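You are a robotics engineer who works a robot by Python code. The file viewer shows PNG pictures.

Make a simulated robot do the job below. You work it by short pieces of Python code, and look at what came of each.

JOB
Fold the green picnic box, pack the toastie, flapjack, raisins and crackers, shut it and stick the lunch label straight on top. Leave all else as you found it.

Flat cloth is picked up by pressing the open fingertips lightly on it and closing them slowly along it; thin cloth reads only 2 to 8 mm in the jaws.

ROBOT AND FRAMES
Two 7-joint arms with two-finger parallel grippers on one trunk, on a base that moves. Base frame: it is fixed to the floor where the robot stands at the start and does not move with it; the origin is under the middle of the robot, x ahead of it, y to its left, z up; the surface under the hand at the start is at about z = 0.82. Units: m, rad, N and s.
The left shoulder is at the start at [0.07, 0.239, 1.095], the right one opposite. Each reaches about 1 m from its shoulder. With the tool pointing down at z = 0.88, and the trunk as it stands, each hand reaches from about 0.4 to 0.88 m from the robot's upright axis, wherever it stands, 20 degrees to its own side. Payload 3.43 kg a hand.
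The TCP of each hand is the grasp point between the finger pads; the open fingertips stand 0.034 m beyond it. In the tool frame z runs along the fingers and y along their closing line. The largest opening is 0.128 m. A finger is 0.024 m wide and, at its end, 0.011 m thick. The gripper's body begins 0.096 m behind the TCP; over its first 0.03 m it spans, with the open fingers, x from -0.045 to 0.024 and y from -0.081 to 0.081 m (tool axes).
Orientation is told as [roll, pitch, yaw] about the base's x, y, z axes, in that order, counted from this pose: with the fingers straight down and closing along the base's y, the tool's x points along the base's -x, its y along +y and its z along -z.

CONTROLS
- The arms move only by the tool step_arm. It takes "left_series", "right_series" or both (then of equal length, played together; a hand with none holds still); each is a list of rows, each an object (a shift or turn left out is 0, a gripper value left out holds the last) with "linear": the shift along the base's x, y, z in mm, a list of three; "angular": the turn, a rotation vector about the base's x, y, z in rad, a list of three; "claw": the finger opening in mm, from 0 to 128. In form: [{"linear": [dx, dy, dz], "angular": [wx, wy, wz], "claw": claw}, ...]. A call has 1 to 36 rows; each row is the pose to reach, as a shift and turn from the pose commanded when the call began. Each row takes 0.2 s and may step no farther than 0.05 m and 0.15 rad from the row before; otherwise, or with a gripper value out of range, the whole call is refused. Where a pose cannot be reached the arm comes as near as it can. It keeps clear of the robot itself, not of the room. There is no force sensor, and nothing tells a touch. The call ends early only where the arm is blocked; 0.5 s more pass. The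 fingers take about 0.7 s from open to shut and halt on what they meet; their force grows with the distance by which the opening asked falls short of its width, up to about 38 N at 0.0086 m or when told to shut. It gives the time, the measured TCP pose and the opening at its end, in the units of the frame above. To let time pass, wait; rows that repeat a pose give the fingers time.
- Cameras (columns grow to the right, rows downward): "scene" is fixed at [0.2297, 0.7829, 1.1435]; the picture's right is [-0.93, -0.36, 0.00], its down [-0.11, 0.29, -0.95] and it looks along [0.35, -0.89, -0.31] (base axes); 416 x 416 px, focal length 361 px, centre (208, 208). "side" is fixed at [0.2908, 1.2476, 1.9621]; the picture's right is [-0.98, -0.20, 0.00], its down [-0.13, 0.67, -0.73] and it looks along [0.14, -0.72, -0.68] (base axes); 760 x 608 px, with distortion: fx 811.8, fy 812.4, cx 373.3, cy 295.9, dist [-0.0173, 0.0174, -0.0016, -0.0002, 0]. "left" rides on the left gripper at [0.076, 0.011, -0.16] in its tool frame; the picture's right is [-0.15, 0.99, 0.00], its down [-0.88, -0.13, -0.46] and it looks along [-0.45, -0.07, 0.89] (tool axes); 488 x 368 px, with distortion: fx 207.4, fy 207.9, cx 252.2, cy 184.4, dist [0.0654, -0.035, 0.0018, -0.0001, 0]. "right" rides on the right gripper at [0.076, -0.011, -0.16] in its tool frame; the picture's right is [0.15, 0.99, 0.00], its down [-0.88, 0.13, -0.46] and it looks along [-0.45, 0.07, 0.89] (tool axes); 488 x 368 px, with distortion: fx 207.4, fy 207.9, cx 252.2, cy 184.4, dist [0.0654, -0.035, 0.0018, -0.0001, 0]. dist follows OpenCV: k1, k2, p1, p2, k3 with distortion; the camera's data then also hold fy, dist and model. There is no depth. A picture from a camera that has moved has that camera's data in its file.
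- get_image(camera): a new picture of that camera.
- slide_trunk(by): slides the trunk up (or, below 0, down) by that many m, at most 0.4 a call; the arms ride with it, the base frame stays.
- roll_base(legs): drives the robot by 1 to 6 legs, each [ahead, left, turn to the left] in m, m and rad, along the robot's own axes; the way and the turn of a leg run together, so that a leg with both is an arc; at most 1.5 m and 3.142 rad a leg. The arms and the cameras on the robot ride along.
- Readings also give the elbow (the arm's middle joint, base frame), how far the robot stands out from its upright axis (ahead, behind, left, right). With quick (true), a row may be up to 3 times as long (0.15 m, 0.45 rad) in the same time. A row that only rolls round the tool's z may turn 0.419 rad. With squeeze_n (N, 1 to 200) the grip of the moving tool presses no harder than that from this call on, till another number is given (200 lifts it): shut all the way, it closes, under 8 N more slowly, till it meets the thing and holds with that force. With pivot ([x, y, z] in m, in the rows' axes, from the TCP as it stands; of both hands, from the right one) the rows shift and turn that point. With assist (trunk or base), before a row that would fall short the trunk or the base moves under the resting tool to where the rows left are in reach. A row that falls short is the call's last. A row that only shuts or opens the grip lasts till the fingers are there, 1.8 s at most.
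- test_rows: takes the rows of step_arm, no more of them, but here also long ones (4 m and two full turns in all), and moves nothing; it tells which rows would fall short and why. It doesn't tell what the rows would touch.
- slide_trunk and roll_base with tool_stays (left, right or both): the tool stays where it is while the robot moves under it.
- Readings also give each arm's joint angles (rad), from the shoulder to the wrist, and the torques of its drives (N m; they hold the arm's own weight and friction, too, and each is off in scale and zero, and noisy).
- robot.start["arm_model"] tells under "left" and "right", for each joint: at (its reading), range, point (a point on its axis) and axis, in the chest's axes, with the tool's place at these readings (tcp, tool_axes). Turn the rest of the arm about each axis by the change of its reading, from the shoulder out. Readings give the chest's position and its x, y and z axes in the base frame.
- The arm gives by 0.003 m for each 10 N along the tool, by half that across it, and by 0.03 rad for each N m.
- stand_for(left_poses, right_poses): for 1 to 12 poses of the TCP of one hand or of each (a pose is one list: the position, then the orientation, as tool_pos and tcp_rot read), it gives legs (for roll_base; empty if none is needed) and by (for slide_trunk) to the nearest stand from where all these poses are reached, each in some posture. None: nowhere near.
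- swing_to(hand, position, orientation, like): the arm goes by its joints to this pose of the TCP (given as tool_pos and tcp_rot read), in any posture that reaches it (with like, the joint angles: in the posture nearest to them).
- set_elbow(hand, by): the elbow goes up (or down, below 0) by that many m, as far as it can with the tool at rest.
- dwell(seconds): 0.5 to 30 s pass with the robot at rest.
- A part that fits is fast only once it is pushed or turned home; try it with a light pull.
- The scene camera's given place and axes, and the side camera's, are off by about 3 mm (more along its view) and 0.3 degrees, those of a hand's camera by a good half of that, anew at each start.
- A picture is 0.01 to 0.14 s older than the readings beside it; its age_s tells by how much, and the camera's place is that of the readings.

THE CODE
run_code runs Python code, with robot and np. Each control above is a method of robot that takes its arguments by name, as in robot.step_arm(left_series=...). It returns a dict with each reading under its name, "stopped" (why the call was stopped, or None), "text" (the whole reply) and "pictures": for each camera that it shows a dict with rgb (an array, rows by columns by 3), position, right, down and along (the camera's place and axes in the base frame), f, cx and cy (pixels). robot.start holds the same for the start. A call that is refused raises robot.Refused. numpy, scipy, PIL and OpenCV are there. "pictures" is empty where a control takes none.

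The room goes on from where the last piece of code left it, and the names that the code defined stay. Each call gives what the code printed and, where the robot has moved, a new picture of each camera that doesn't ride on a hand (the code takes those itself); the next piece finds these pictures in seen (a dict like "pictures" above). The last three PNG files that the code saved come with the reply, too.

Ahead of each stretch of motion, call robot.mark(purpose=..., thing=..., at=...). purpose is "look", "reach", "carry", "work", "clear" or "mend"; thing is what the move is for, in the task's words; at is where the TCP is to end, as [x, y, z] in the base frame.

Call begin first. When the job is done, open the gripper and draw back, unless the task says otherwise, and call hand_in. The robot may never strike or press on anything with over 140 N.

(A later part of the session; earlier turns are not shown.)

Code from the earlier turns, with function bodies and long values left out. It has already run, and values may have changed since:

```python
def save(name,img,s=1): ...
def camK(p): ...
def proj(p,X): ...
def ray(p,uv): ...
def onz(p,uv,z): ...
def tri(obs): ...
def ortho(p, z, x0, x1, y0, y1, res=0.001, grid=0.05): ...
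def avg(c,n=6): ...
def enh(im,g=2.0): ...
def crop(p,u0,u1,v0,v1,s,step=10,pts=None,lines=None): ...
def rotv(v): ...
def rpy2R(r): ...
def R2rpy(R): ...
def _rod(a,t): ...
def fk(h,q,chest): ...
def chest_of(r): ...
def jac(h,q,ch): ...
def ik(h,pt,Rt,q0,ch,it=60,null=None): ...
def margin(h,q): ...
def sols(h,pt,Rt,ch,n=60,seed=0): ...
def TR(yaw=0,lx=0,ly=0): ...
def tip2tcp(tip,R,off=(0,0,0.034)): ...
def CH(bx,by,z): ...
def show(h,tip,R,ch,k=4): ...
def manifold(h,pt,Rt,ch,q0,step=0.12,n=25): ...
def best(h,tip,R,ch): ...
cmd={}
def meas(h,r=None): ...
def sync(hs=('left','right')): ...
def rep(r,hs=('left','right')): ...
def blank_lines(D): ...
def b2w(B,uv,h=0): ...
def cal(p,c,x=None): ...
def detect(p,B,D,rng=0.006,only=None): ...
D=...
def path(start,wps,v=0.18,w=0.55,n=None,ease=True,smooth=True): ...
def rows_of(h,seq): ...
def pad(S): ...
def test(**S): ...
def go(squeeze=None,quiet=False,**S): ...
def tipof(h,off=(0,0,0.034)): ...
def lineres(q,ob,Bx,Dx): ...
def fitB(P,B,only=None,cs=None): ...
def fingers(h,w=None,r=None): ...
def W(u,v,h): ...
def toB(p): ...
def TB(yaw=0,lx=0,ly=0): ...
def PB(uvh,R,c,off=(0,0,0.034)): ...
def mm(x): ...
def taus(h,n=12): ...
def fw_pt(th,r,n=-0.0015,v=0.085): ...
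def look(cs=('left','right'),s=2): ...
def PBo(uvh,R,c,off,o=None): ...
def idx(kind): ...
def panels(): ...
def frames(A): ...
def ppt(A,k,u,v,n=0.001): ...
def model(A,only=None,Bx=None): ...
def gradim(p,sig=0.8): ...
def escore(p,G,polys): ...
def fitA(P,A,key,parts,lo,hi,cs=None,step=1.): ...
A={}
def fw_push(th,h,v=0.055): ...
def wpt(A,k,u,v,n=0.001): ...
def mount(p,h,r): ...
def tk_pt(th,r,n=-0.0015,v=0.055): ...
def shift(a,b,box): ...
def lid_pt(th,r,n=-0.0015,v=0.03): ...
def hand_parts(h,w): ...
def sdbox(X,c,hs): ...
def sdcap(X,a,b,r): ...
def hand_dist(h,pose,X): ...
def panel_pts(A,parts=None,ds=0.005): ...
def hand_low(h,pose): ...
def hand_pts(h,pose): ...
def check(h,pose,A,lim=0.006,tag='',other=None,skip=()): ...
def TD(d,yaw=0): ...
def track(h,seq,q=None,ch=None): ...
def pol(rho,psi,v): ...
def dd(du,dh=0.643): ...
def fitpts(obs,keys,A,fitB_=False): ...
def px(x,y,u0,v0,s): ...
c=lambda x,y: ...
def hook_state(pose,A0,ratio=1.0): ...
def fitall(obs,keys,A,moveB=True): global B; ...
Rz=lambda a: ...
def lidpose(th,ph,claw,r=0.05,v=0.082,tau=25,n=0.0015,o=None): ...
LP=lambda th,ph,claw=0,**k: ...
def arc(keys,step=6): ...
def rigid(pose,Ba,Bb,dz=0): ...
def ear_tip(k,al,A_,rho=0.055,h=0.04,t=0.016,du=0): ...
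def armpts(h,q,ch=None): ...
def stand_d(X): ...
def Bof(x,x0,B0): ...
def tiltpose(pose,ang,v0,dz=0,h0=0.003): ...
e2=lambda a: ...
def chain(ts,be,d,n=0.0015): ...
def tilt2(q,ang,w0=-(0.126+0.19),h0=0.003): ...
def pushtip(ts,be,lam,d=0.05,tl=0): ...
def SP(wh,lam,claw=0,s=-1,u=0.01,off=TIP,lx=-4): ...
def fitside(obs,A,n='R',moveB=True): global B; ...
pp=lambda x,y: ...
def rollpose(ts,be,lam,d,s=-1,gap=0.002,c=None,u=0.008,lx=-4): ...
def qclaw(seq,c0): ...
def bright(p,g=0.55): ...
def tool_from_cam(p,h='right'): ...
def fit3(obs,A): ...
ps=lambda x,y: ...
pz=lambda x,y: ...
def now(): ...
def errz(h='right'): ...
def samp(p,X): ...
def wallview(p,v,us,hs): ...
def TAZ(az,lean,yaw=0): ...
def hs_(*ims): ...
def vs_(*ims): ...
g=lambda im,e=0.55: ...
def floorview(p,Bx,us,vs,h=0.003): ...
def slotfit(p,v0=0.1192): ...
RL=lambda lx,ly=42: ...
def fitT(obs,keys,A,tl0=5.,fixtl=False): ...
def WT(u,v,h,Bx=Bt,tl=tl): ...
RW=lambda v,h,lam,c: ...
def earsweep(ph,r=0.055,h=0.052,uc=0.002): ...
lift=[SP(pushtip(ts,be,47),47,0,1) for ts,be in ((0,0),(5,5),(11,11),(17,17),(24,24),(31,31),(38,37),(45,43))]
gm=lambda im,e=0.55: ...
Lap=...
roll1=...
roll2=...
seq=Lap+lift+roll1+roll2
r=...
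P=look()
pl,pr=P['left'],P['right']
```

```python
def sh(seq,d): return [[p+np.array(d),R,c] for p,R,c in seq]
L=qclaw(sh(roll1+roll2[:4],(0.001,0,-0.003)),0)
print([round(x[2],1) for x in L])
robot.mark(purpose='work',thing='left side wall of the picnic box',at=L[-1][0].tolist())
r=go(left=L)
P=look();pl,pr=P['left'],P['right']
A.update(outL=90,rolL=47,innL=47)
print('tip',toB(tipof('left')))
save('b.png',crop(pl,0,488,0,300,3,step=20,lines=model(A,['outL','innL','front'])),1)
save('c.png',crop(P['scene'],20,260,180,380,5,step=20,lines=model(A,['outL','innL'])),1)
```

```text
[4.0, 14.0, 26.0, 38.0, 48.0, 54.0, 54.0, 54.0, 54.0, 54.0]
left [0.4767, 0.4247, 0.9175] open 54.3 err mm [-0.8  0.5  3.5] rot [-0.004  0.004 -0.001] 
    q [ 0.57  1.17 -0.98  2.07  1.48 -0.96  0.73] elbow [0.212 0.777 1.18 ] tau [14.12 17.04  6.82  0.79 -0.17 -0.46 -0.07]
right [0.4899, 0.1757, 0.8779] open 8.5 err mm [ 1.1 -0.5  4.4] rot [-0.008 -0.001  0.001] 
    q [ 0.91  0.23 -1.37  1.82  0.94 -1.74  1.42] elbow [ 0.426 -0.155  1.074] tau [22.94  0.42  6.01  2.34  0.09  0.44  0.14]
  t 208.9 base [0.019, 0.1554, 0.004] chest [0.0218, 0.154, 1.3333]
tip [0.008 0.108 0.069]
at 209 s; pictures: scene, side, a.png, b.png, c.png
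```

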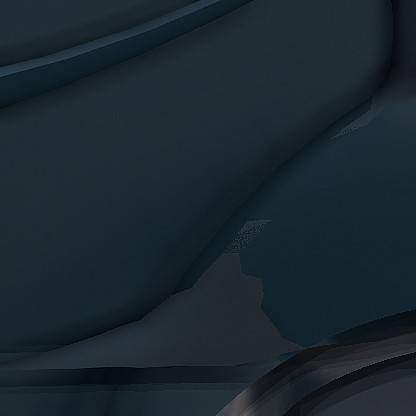

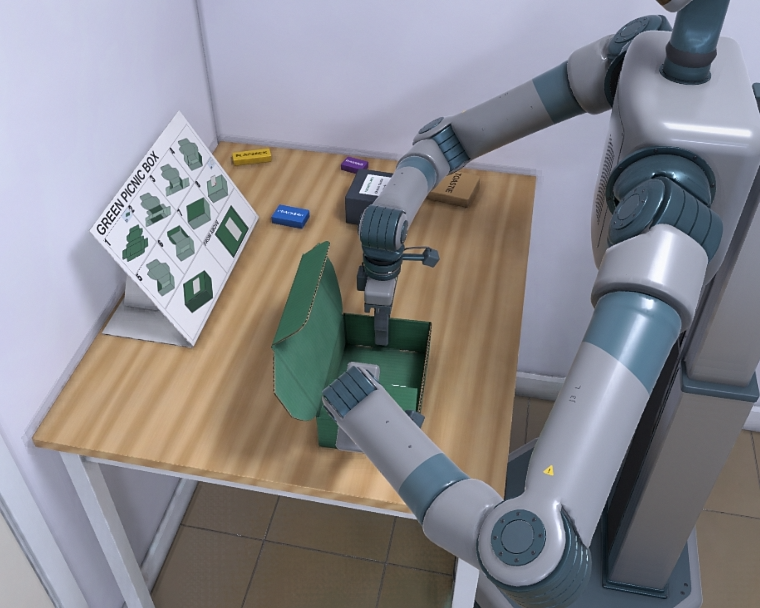

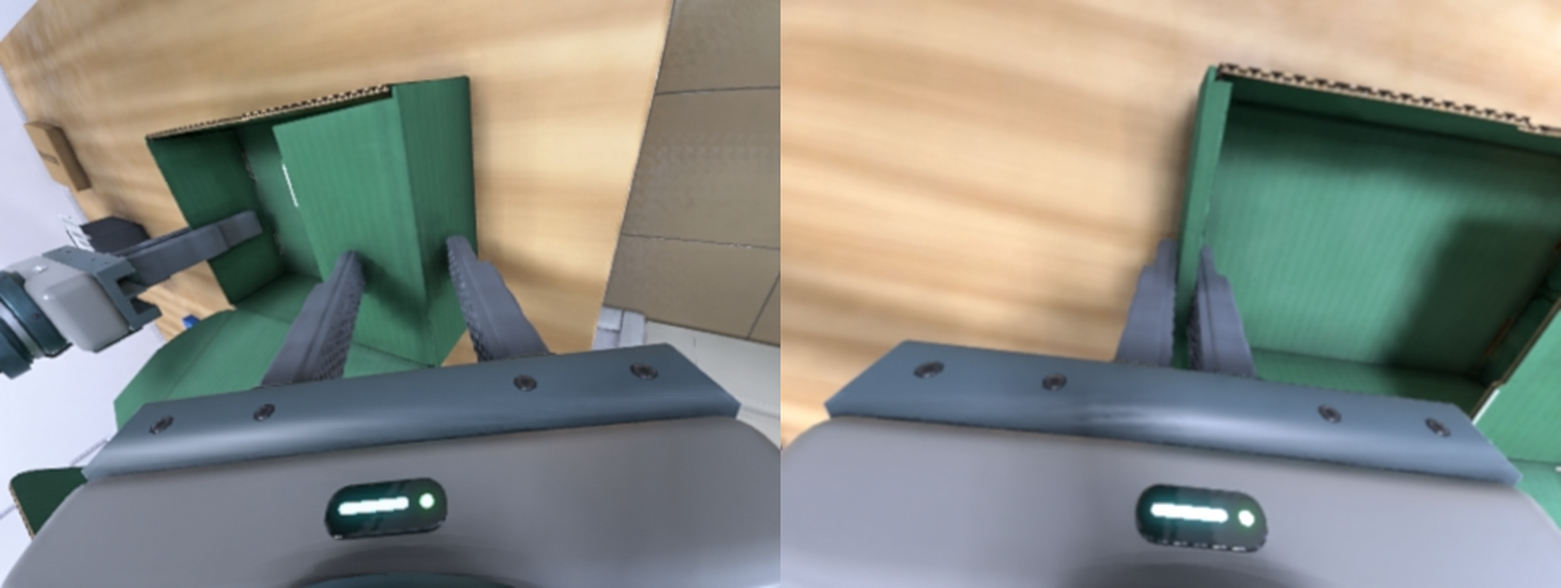

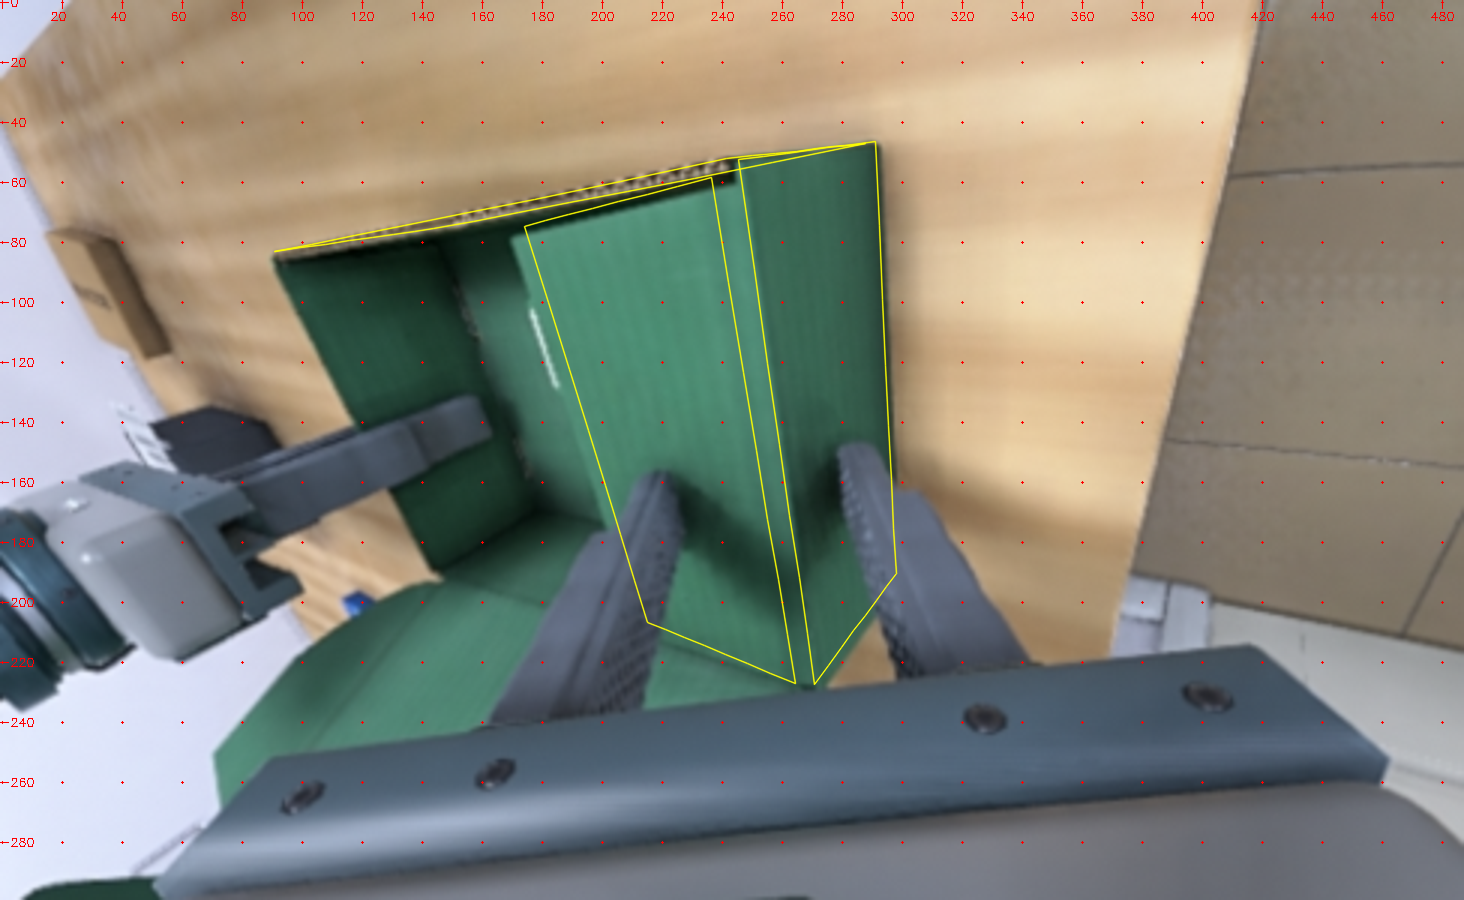

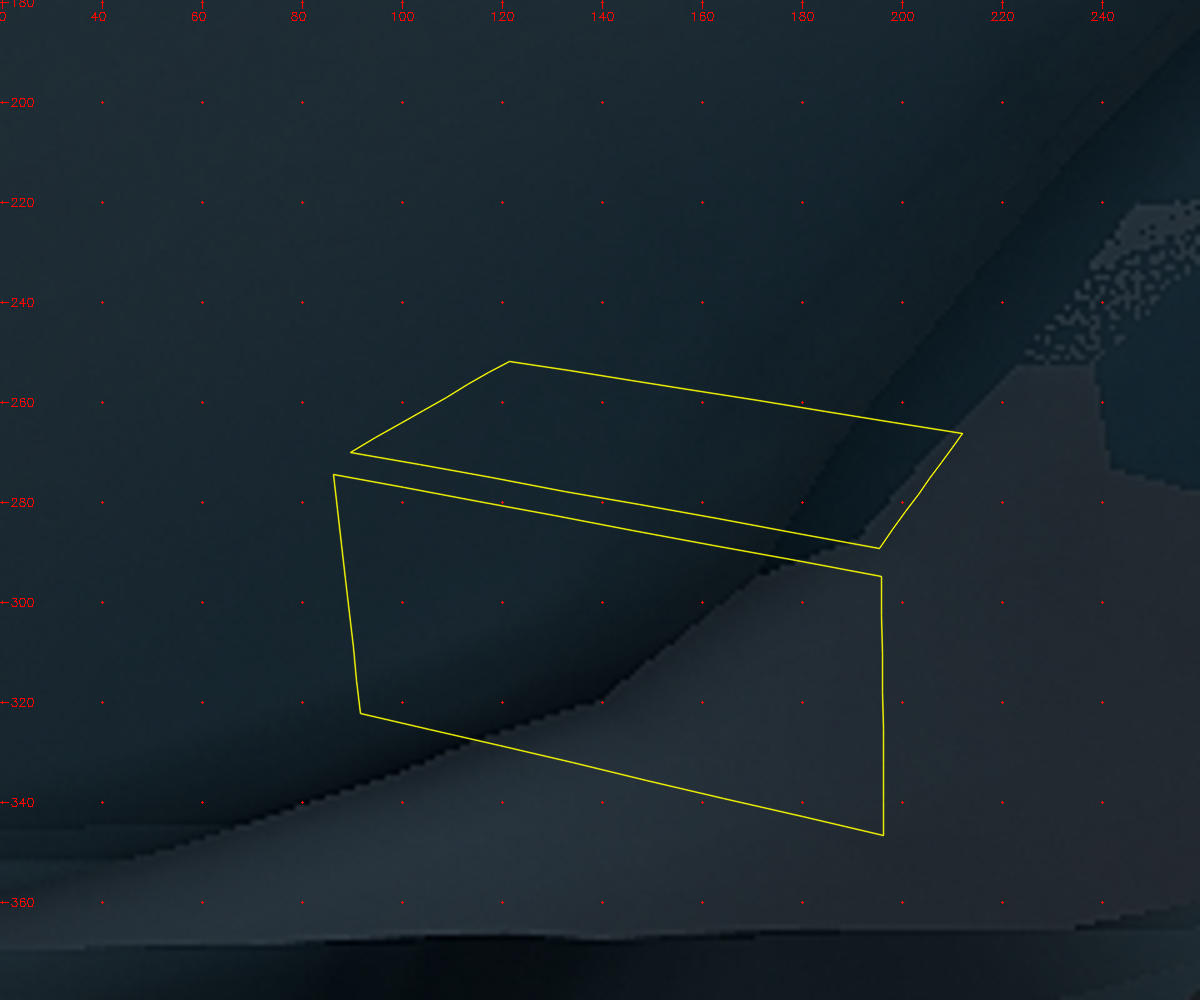

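```python
save('c.png',gm(crop(pl,135,200,80,190,9,step=10),0.6),1)
roll3=[rollpose(90.5,be,lam,d,1,gap=g_) for be,lam,d,g_ in ((106,29,.034,.002),(118,24,.034,.002),(130,19,.033,.002),(141,15,.033,.0015),(151,11.5,.032,.001),(160,9,.031,.0005))]
L=sh(roll3,(0.001,0,-0.003));print([round(x[2],1) for x in L])
r=go(left=L)
P=look();pl,pr=P['left'],P['right']
A.update(outL=90,rolL=80,innL=80)
print('tip',toB(tipof('left')))
save('b.png',crop(pl,120,340,20,240,5,step=20,lines=model(A,['outL','innL','front'])),1)
```

```text
[np.float64(49.0), np.float64(44.7), np.float64(38.7), np.float64(33.1), np.float64(27.1), np.float64(21.6)]
left [0.4767, 0.419, 0.9054] open 21.9 err mm [-0.6 -2.   4.7] rot [ 0.002 -0.002 -0.002] 
    q [ 0.71  1.   -1.1   2.18  1.06 -1.41  1.12] elbow [0.27  0.735 1.149] tau [16.4  12.07  5.6   0.76 -0.72 -0.81 -0.04]
right [0.4899, 0.1752, 0.8779] open 8.5 err mm [ 1.1 -1.   4.4] rot [-0.008 -0.001  0.001] 
    q [ 0.91  0.23 -1.37  1.82  0.94 -1.74  1.42] elbow [ 0.426 -0.155  1.074] tau [22.77 -0.56  6.16  3.17  0.19  0.39  0.27]
  t 210.6 base [0.019, 0.1554, 0.004] chest [0.0226, 0.1523, 1.3329]
tip [0.008 0.115 0.052]
at 211 s; pictures: scene, side, c.png, a.png, b.png
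```

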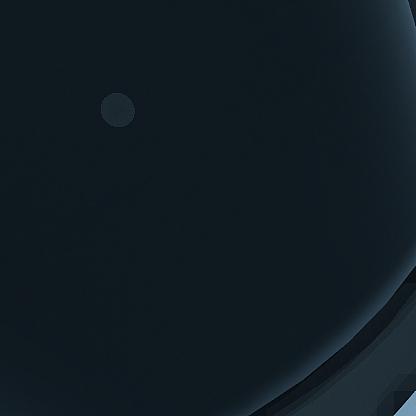

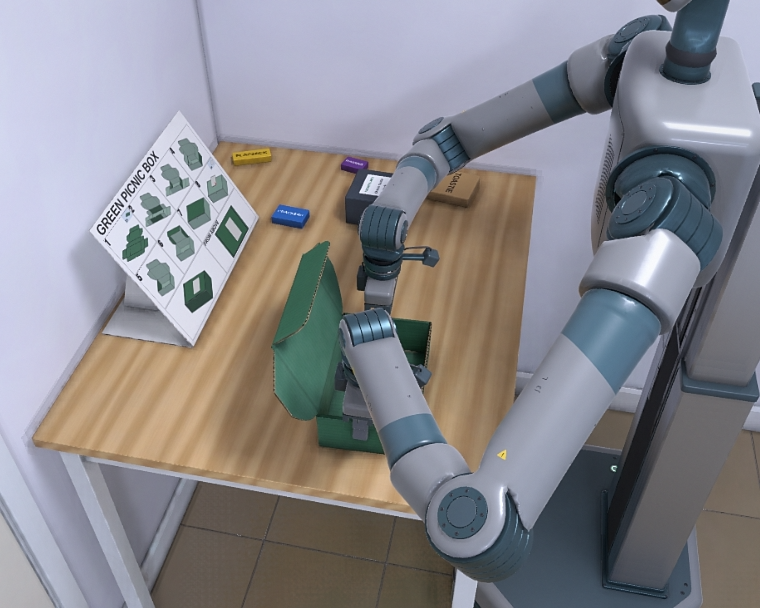

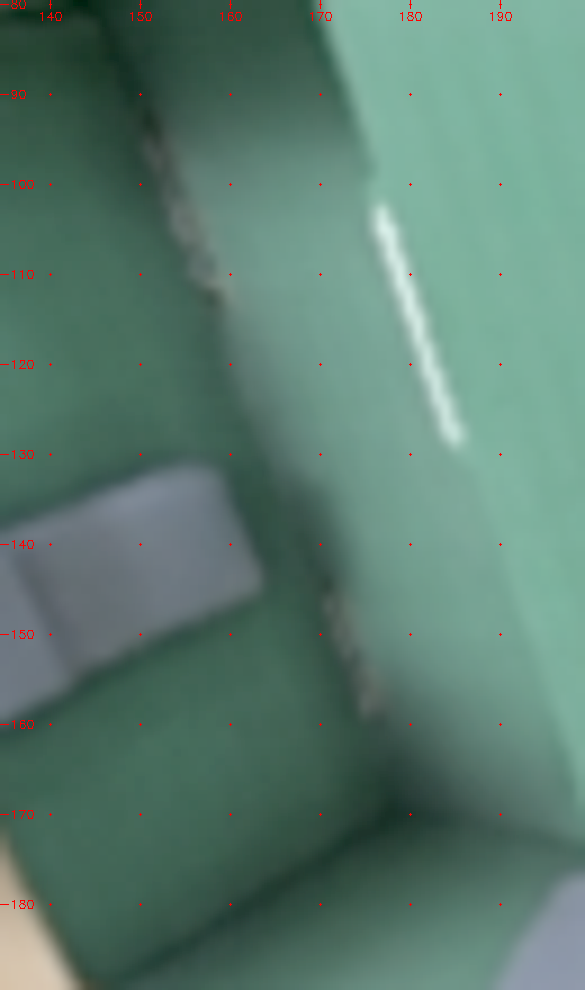

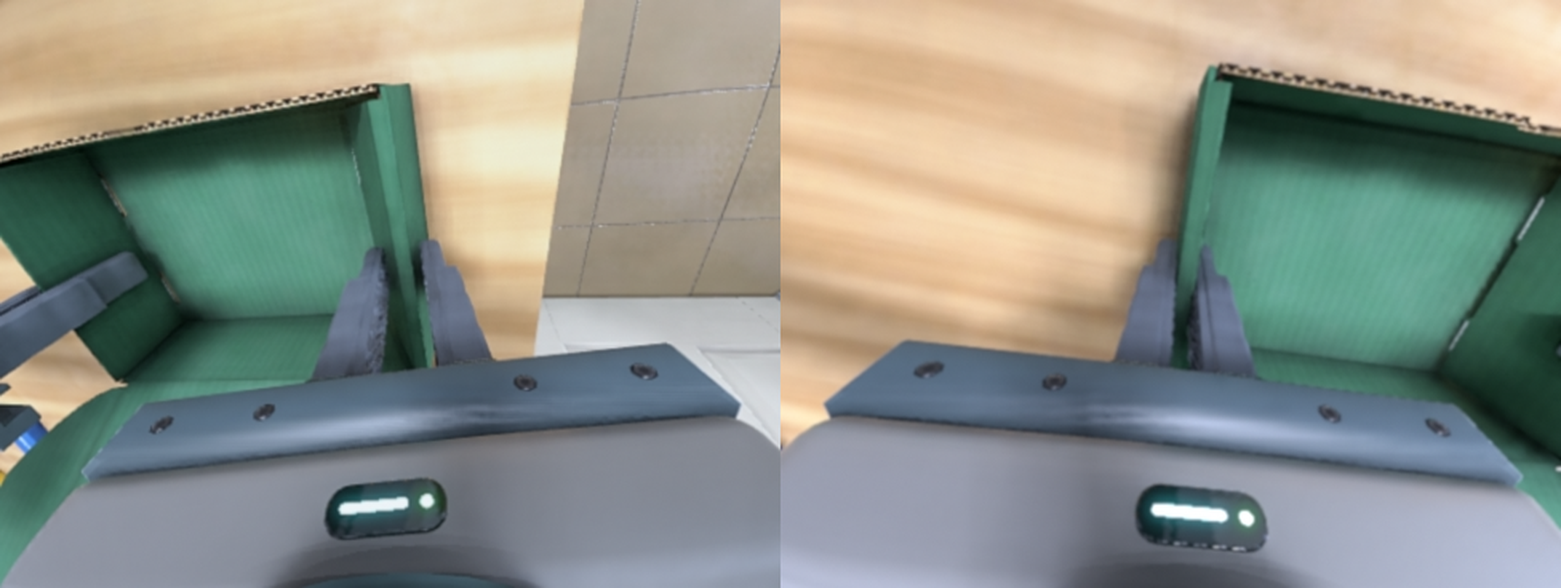

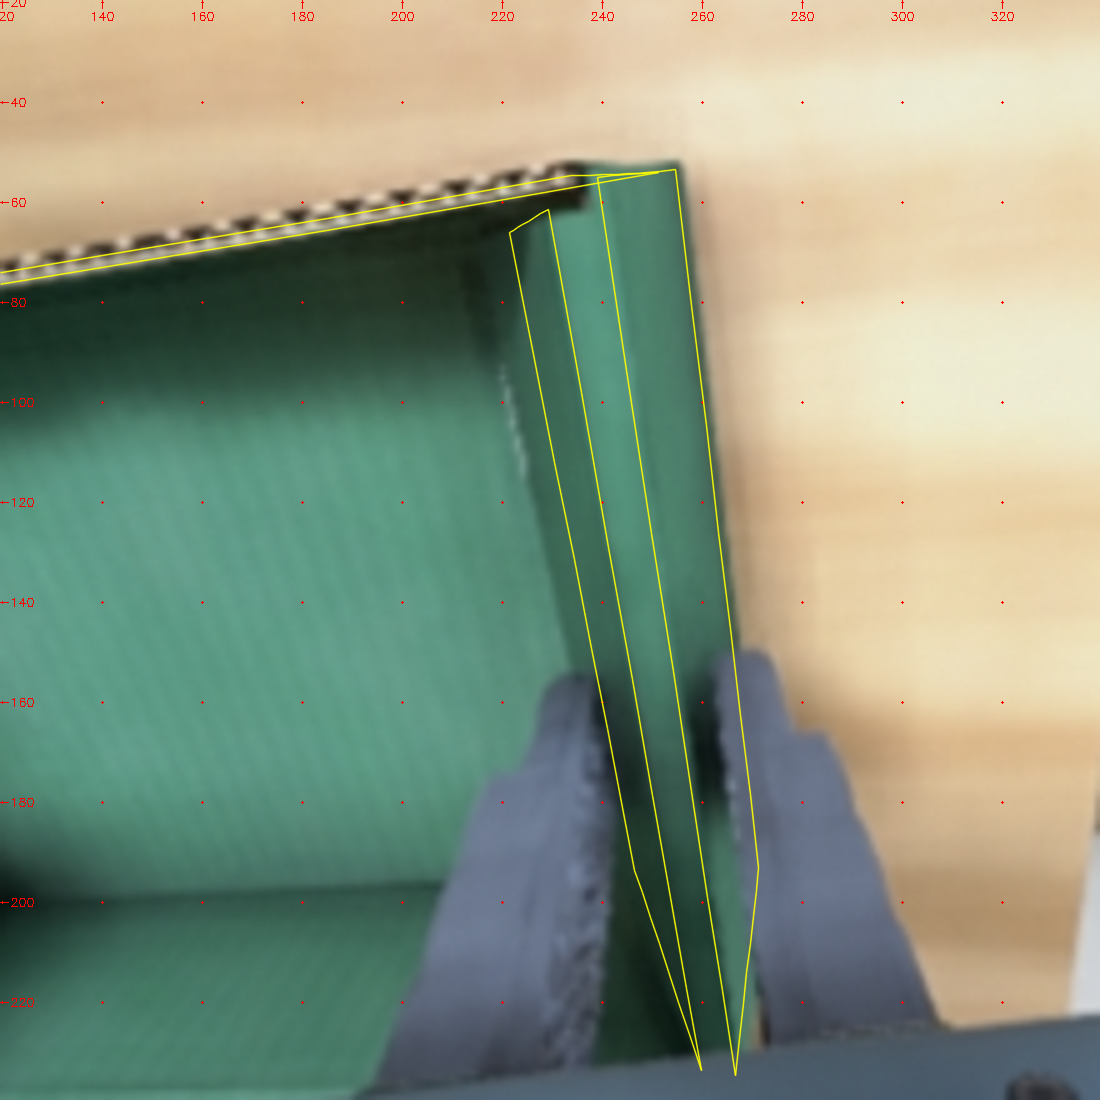

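```python
LW=lambda v,h,lam,c,lx=-4:SP((v-D['b'],h),lam,c,1,0.009,lx=lx)
L=[LW(0.1283-ca/2000,h,lam,c) for lam,c,ca,h in ((8.3,21.6,22,0.042),(7.5,21.6,22.5,0.036),(6.3,18,20,0.0335),(5.2,14.6,17.5,0.033),(4.2,11.3,14.5,0.033),(3.2,8,12,0.033))]
L.append(L[-1])
r=go(left=L)
P=look();pl,pr=P['left'],P['right']
print('tip',toB(tipof('left')))
save('b.png',np.hstack([gm(crop(pr,400,488,90,250,6,step=10),0.6),gm(crop(pl,20,130,90,250,6,step=10),0.6)]),1)
```

```text
left [0.4772, 0.4181, 0.8975] open 19.6 err mm [ 0.  -4.4 10.6] rot [-0.029 -0.007  0.004] 
    q [ 0.72  0.96 -1.12  2.18  1.   -1.49  1.16] elbow [0.281 0.726 1.142] tau [ 9.37 15.41 -0.2  -1.13 -0.94 -2.62 -0.19]
right [0.4899, 0.1752, 0.8779] open 8.5 err mm [ 1.1 -1.   4.4] rot [-0.008 -0.001  0.001] 
    q [ 0.91  0.23 -1.37  1.82  0.94 -1.74  1.42] elbow [ 0.423 -0.156  1.079] tau [22.77 -0.34  5.81  3.68  0.15 -0.06  0.35]
  t 212.1 base [0.019, 0.1554, 0.004] chest [0.0232, 0.1531, 1.3334]
tip [0.009 0.117 0.044]
at 212 s; pictures: scene, side, a.png, b.png
```

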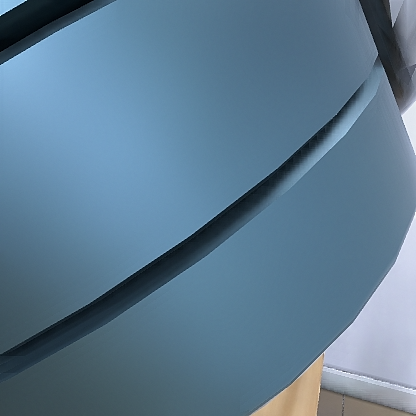

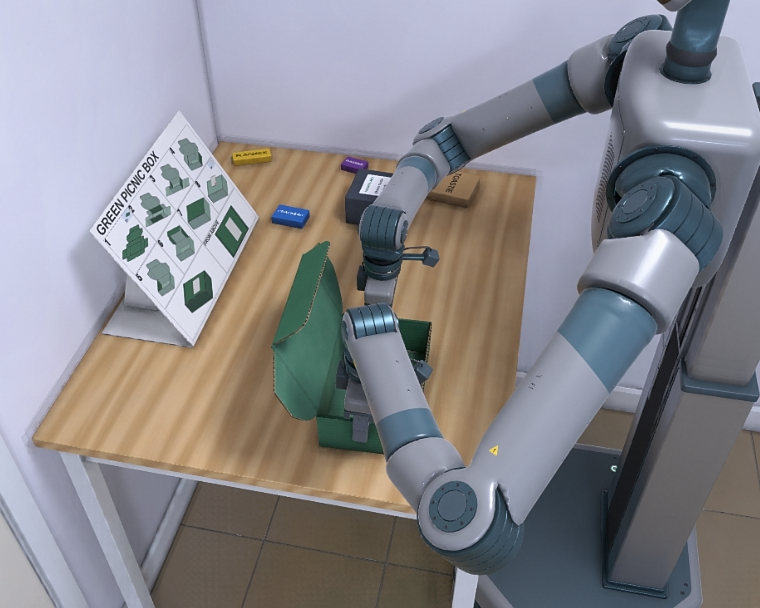

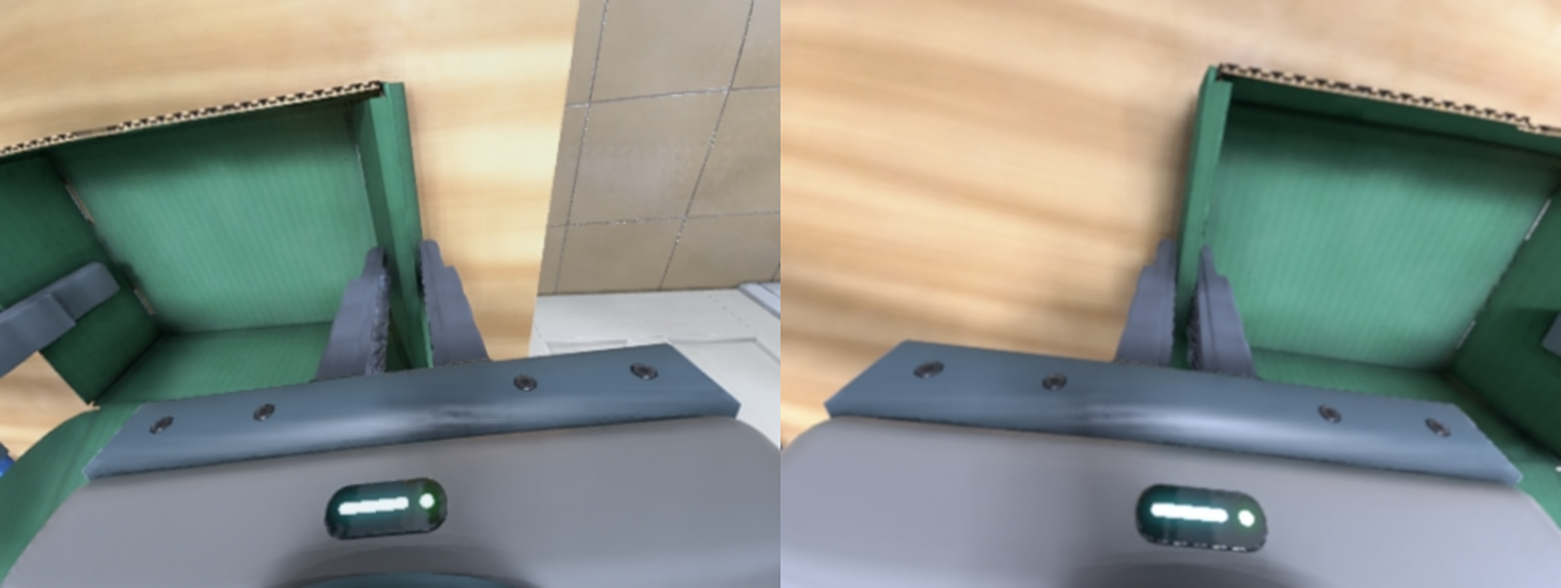

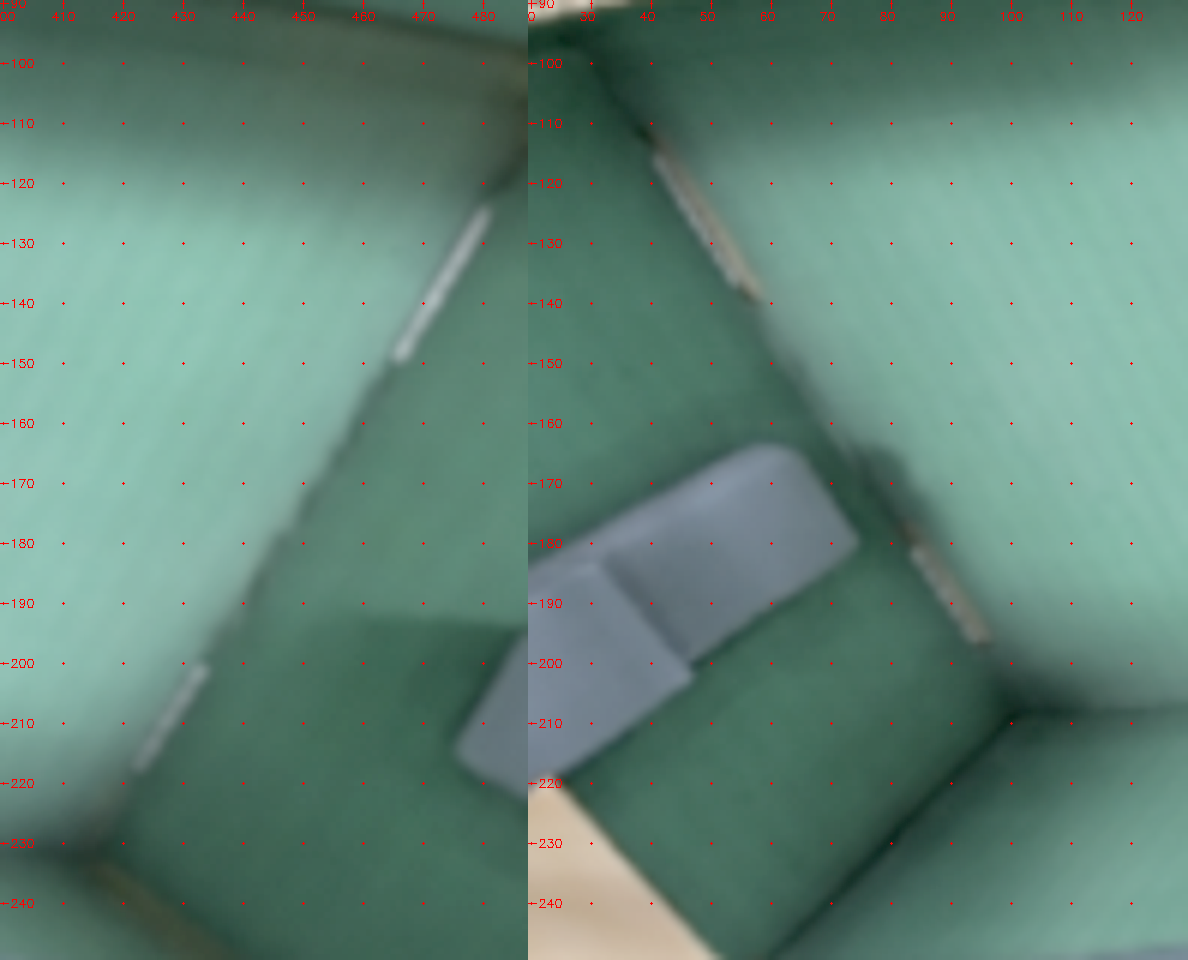

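```python
L=[LW(0.1200,0.0375,4,17),LW(0.1200,0.0400,4,17),LW(0.1213,0.0410,3.6,13.8),LW(0.1226,0.0420,3,10.6),LW(0.1232,0.0423,2.4,7.4)]
L.append(L[-1])
r=go(left=L)
P=look();pl,pr=P['left'],P['right']
print('tip',toB(tipof('left')))
save('b.png',np.hstack([gm(crop(pr,400,488,90,250,6,step=10),0.6),gm(crop(pl,200,290,40,200,6,step=10),0.6)]),1)
```

```text
left [0.4766, 0.4195, 0.8987] open 18.5 err mm [-0.6 -3.5  2.5] rot [-0.02  -0.     0.005] 
    q [ 0.73  0.96 -1.13  2.19  1.   -1.52  1.17] elbow [0.281 0.724 1.141] tau [17.76 14.65  6.31  0.68 -0.79 -1.89 -0.29]
right [0.4892, 0.1779, 0.8781] open 8.5 err mm [0.4 1.7 4.6] rot [-0.003 -0.001  0.003] 
    q [ 0.91  0.23 -1.37  1.83  0.94 -1.74  1.42] elbow [ 0.429 -0.152  1.075] tau [22.98  2.29  6.5   2.04 -0.13 -0.21  0.33]
  t 213.4 base [0.019, 0.1555, 0.004] chest [0.0227, 0.1535, 1.3332]
tip [0.008 0.119 0.045]
at 213 s; pictures: scene, side, a.png, b.png
```

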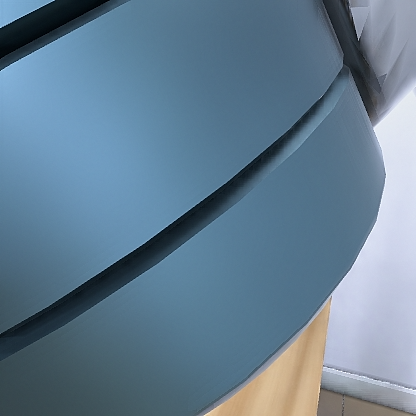

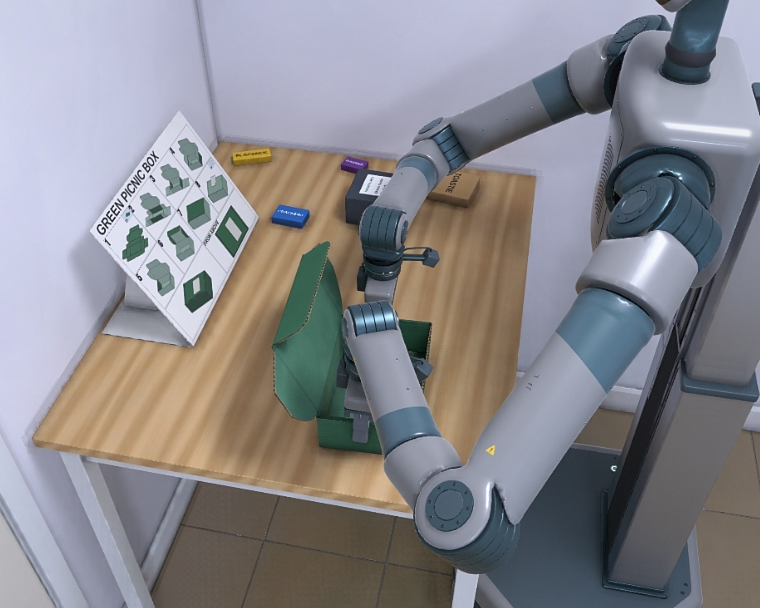

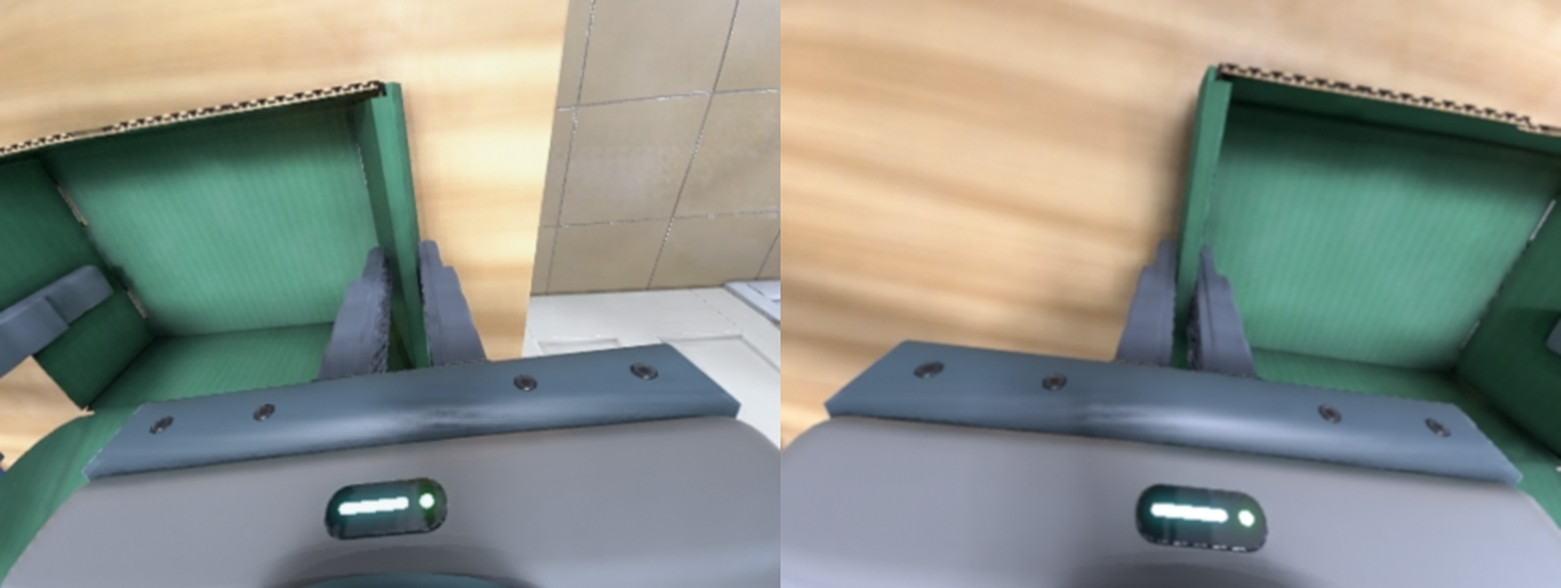

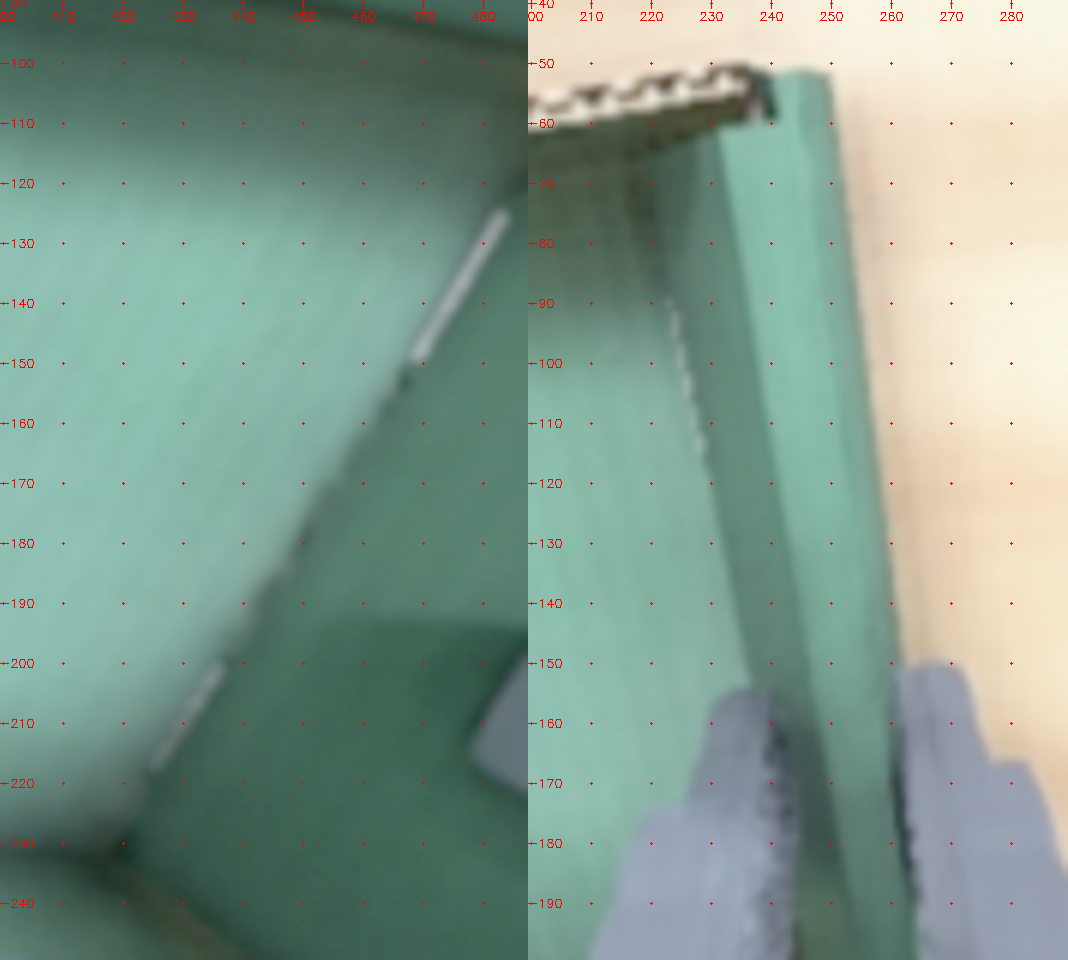

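```python
L=[LW(0.1175,0.041,2,24),LW(0.1145,0.036,1,31),LW(0.1135,0.025,0,31),LW(0.1135,0.015,-0.7,31),LW(0.1138,0.0105,-1,31)]
L+=[LW(0.1288-ca/2000,0.0105,lam,c) for c,ca,lam in ((26,27,-1),(21.5,23,-1),(17.2,18.7,-0.8),(13.2,14.6,-0.6),(9.6,11,-0.4))]
L.append(L[-1])
r=go(left=L)
P=look();pl,pr=P['left'],P['right']
print('tip',toB(tipof('left')))
save('b.png',np.hstack([gm(crop(pr,400,488,90,250,6,step=10),0.6),gm(crop(pl,200,290,40,200,6,step=10),0.6)]),1)
```

```text
left [0.4759, 0.4195, 0.8739] open 13.3 err mm [-1.3 -1.9  9.5] rot [-0.016 -0.001  0.001] 
    q [ 0.73  0.92 -1.18  2.14  0.94 -1.53  1.18] elbow [0.29  0.715 1.127] tau [11.58 11.84  2.39 -0.95 -0.84 -1.12 -0.22]
right [0.4891, 0.1774, 0.8781] open 8.5 err mm [0.3 1.2 4.6] rot [-0.005 -0.001  0.001] 
    q [ 0.91  0.23 -1.37  1.82  0.94 -1.74  1.42] elbow [ 0.428 -0.154  1.076] tau [23.14  0.77  5.4   2.83  0.12  0.09  0.24]
  t 216.0 base [0.019, 0.1554, 0.004] chest [0.0213, 0.153, 1.3325]
tip [0.008 0.121 0.02 ]
at 216 s; pictures: scene, side, a.png, b.png
```

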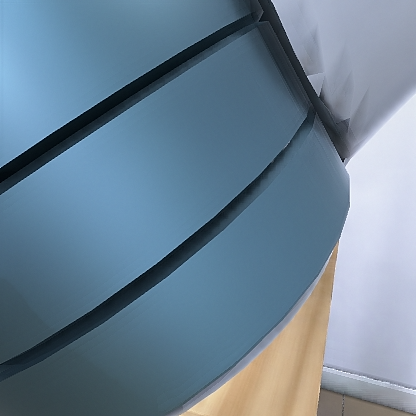

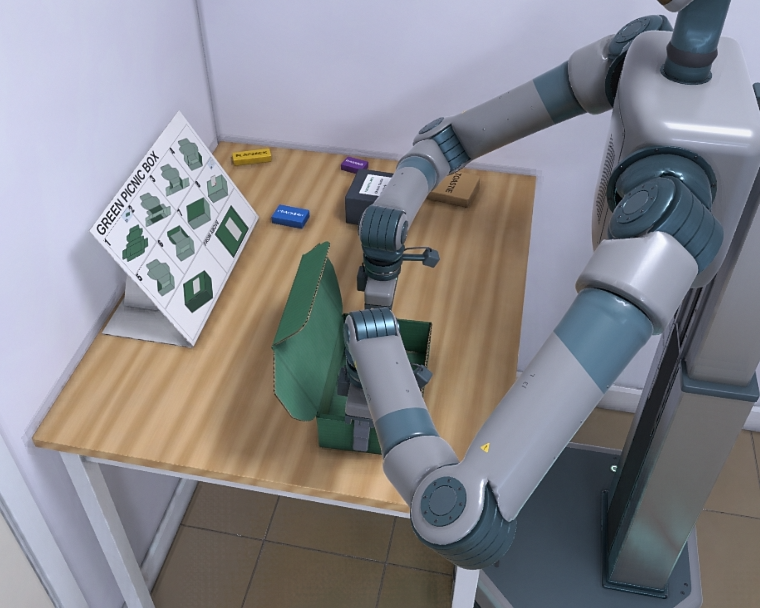

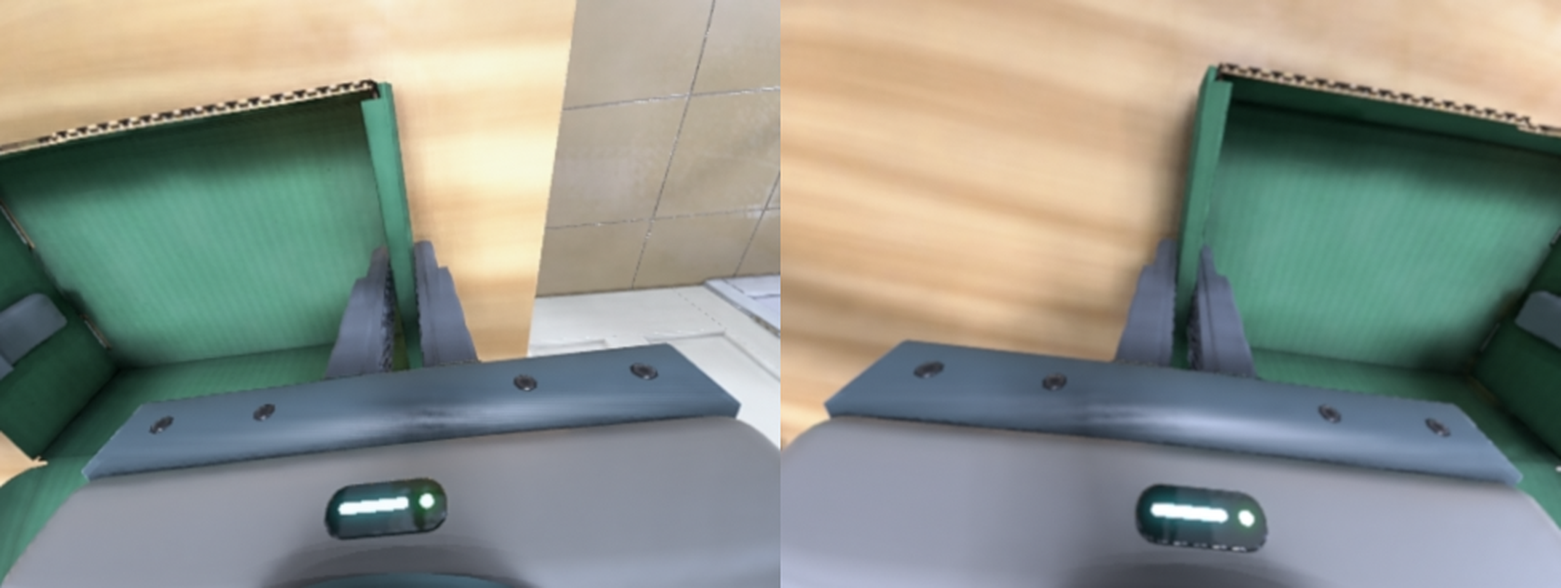

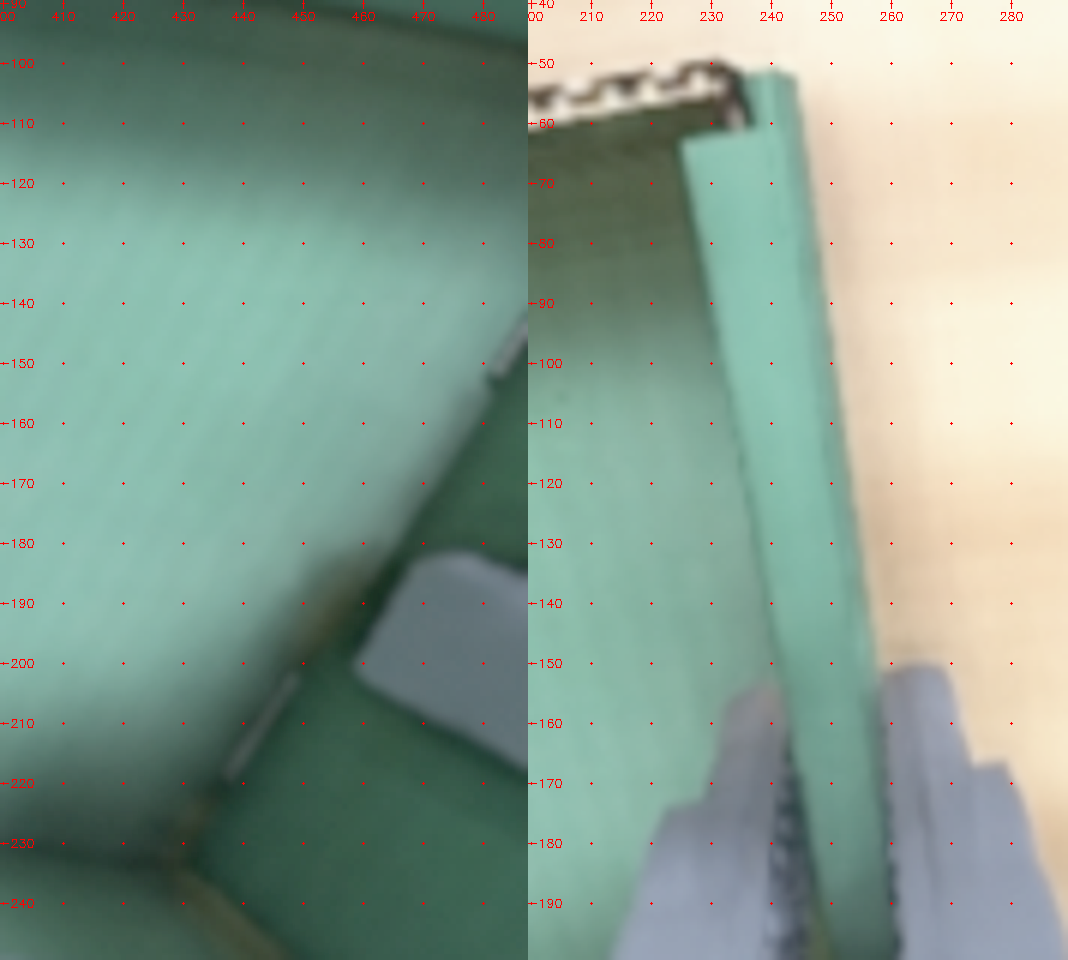

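```python
L=[LW(0.1236,0.0135,-0.6,6.4),LW(0.1242,0.014,-0.8,6.4),LW(0.1242,0.014,-0.8,6.4)]
r=go(left=L)
P=look();pl,pr=P['left'],P['right']
print('tip',toB(tipof('left')))
save('b.png',np.hstack([gm(crop(pr,400,488,90,250,6,step=10),0.6),gm(crop(pl,200,290,40,200,6,step=10),0.6)]),1)
```

```text
left [0.4779, 0.4211, 0.8724] open 9.1 err mm [ 0.7 -1.   4.5] rot [-0.006  0.001  0.002] 
    q [ 0.73  0.91 -1.19  2.14  0.92 -1.55  1.18] elbow [0.29  0.712 1.124] tau [16.42 10.58  5.22  0.86 -0.35 -0.99 -0.2 ]
right [0.4891, 0.1774, 0.878] open 8.5 err mm [0.3 1.2 4.5] rot [-0.006  0.001  0.001] 
    q [ 0.91  0.23 -1.37  1.82  0.94 -1.74  1.42] elbow [ 0.429 -0.153  1.077] tau [23.6   0.22  5.79  2.21 -0.03  0.15  0.36]
  t 217.0 base [0.019, 0.1555, 0.004] chest [0.0237, 0.1521, 1.3323]
tip [0.01  0.123 0.018]
at 217 s; pictures: scene, side, a.png, b.png
```

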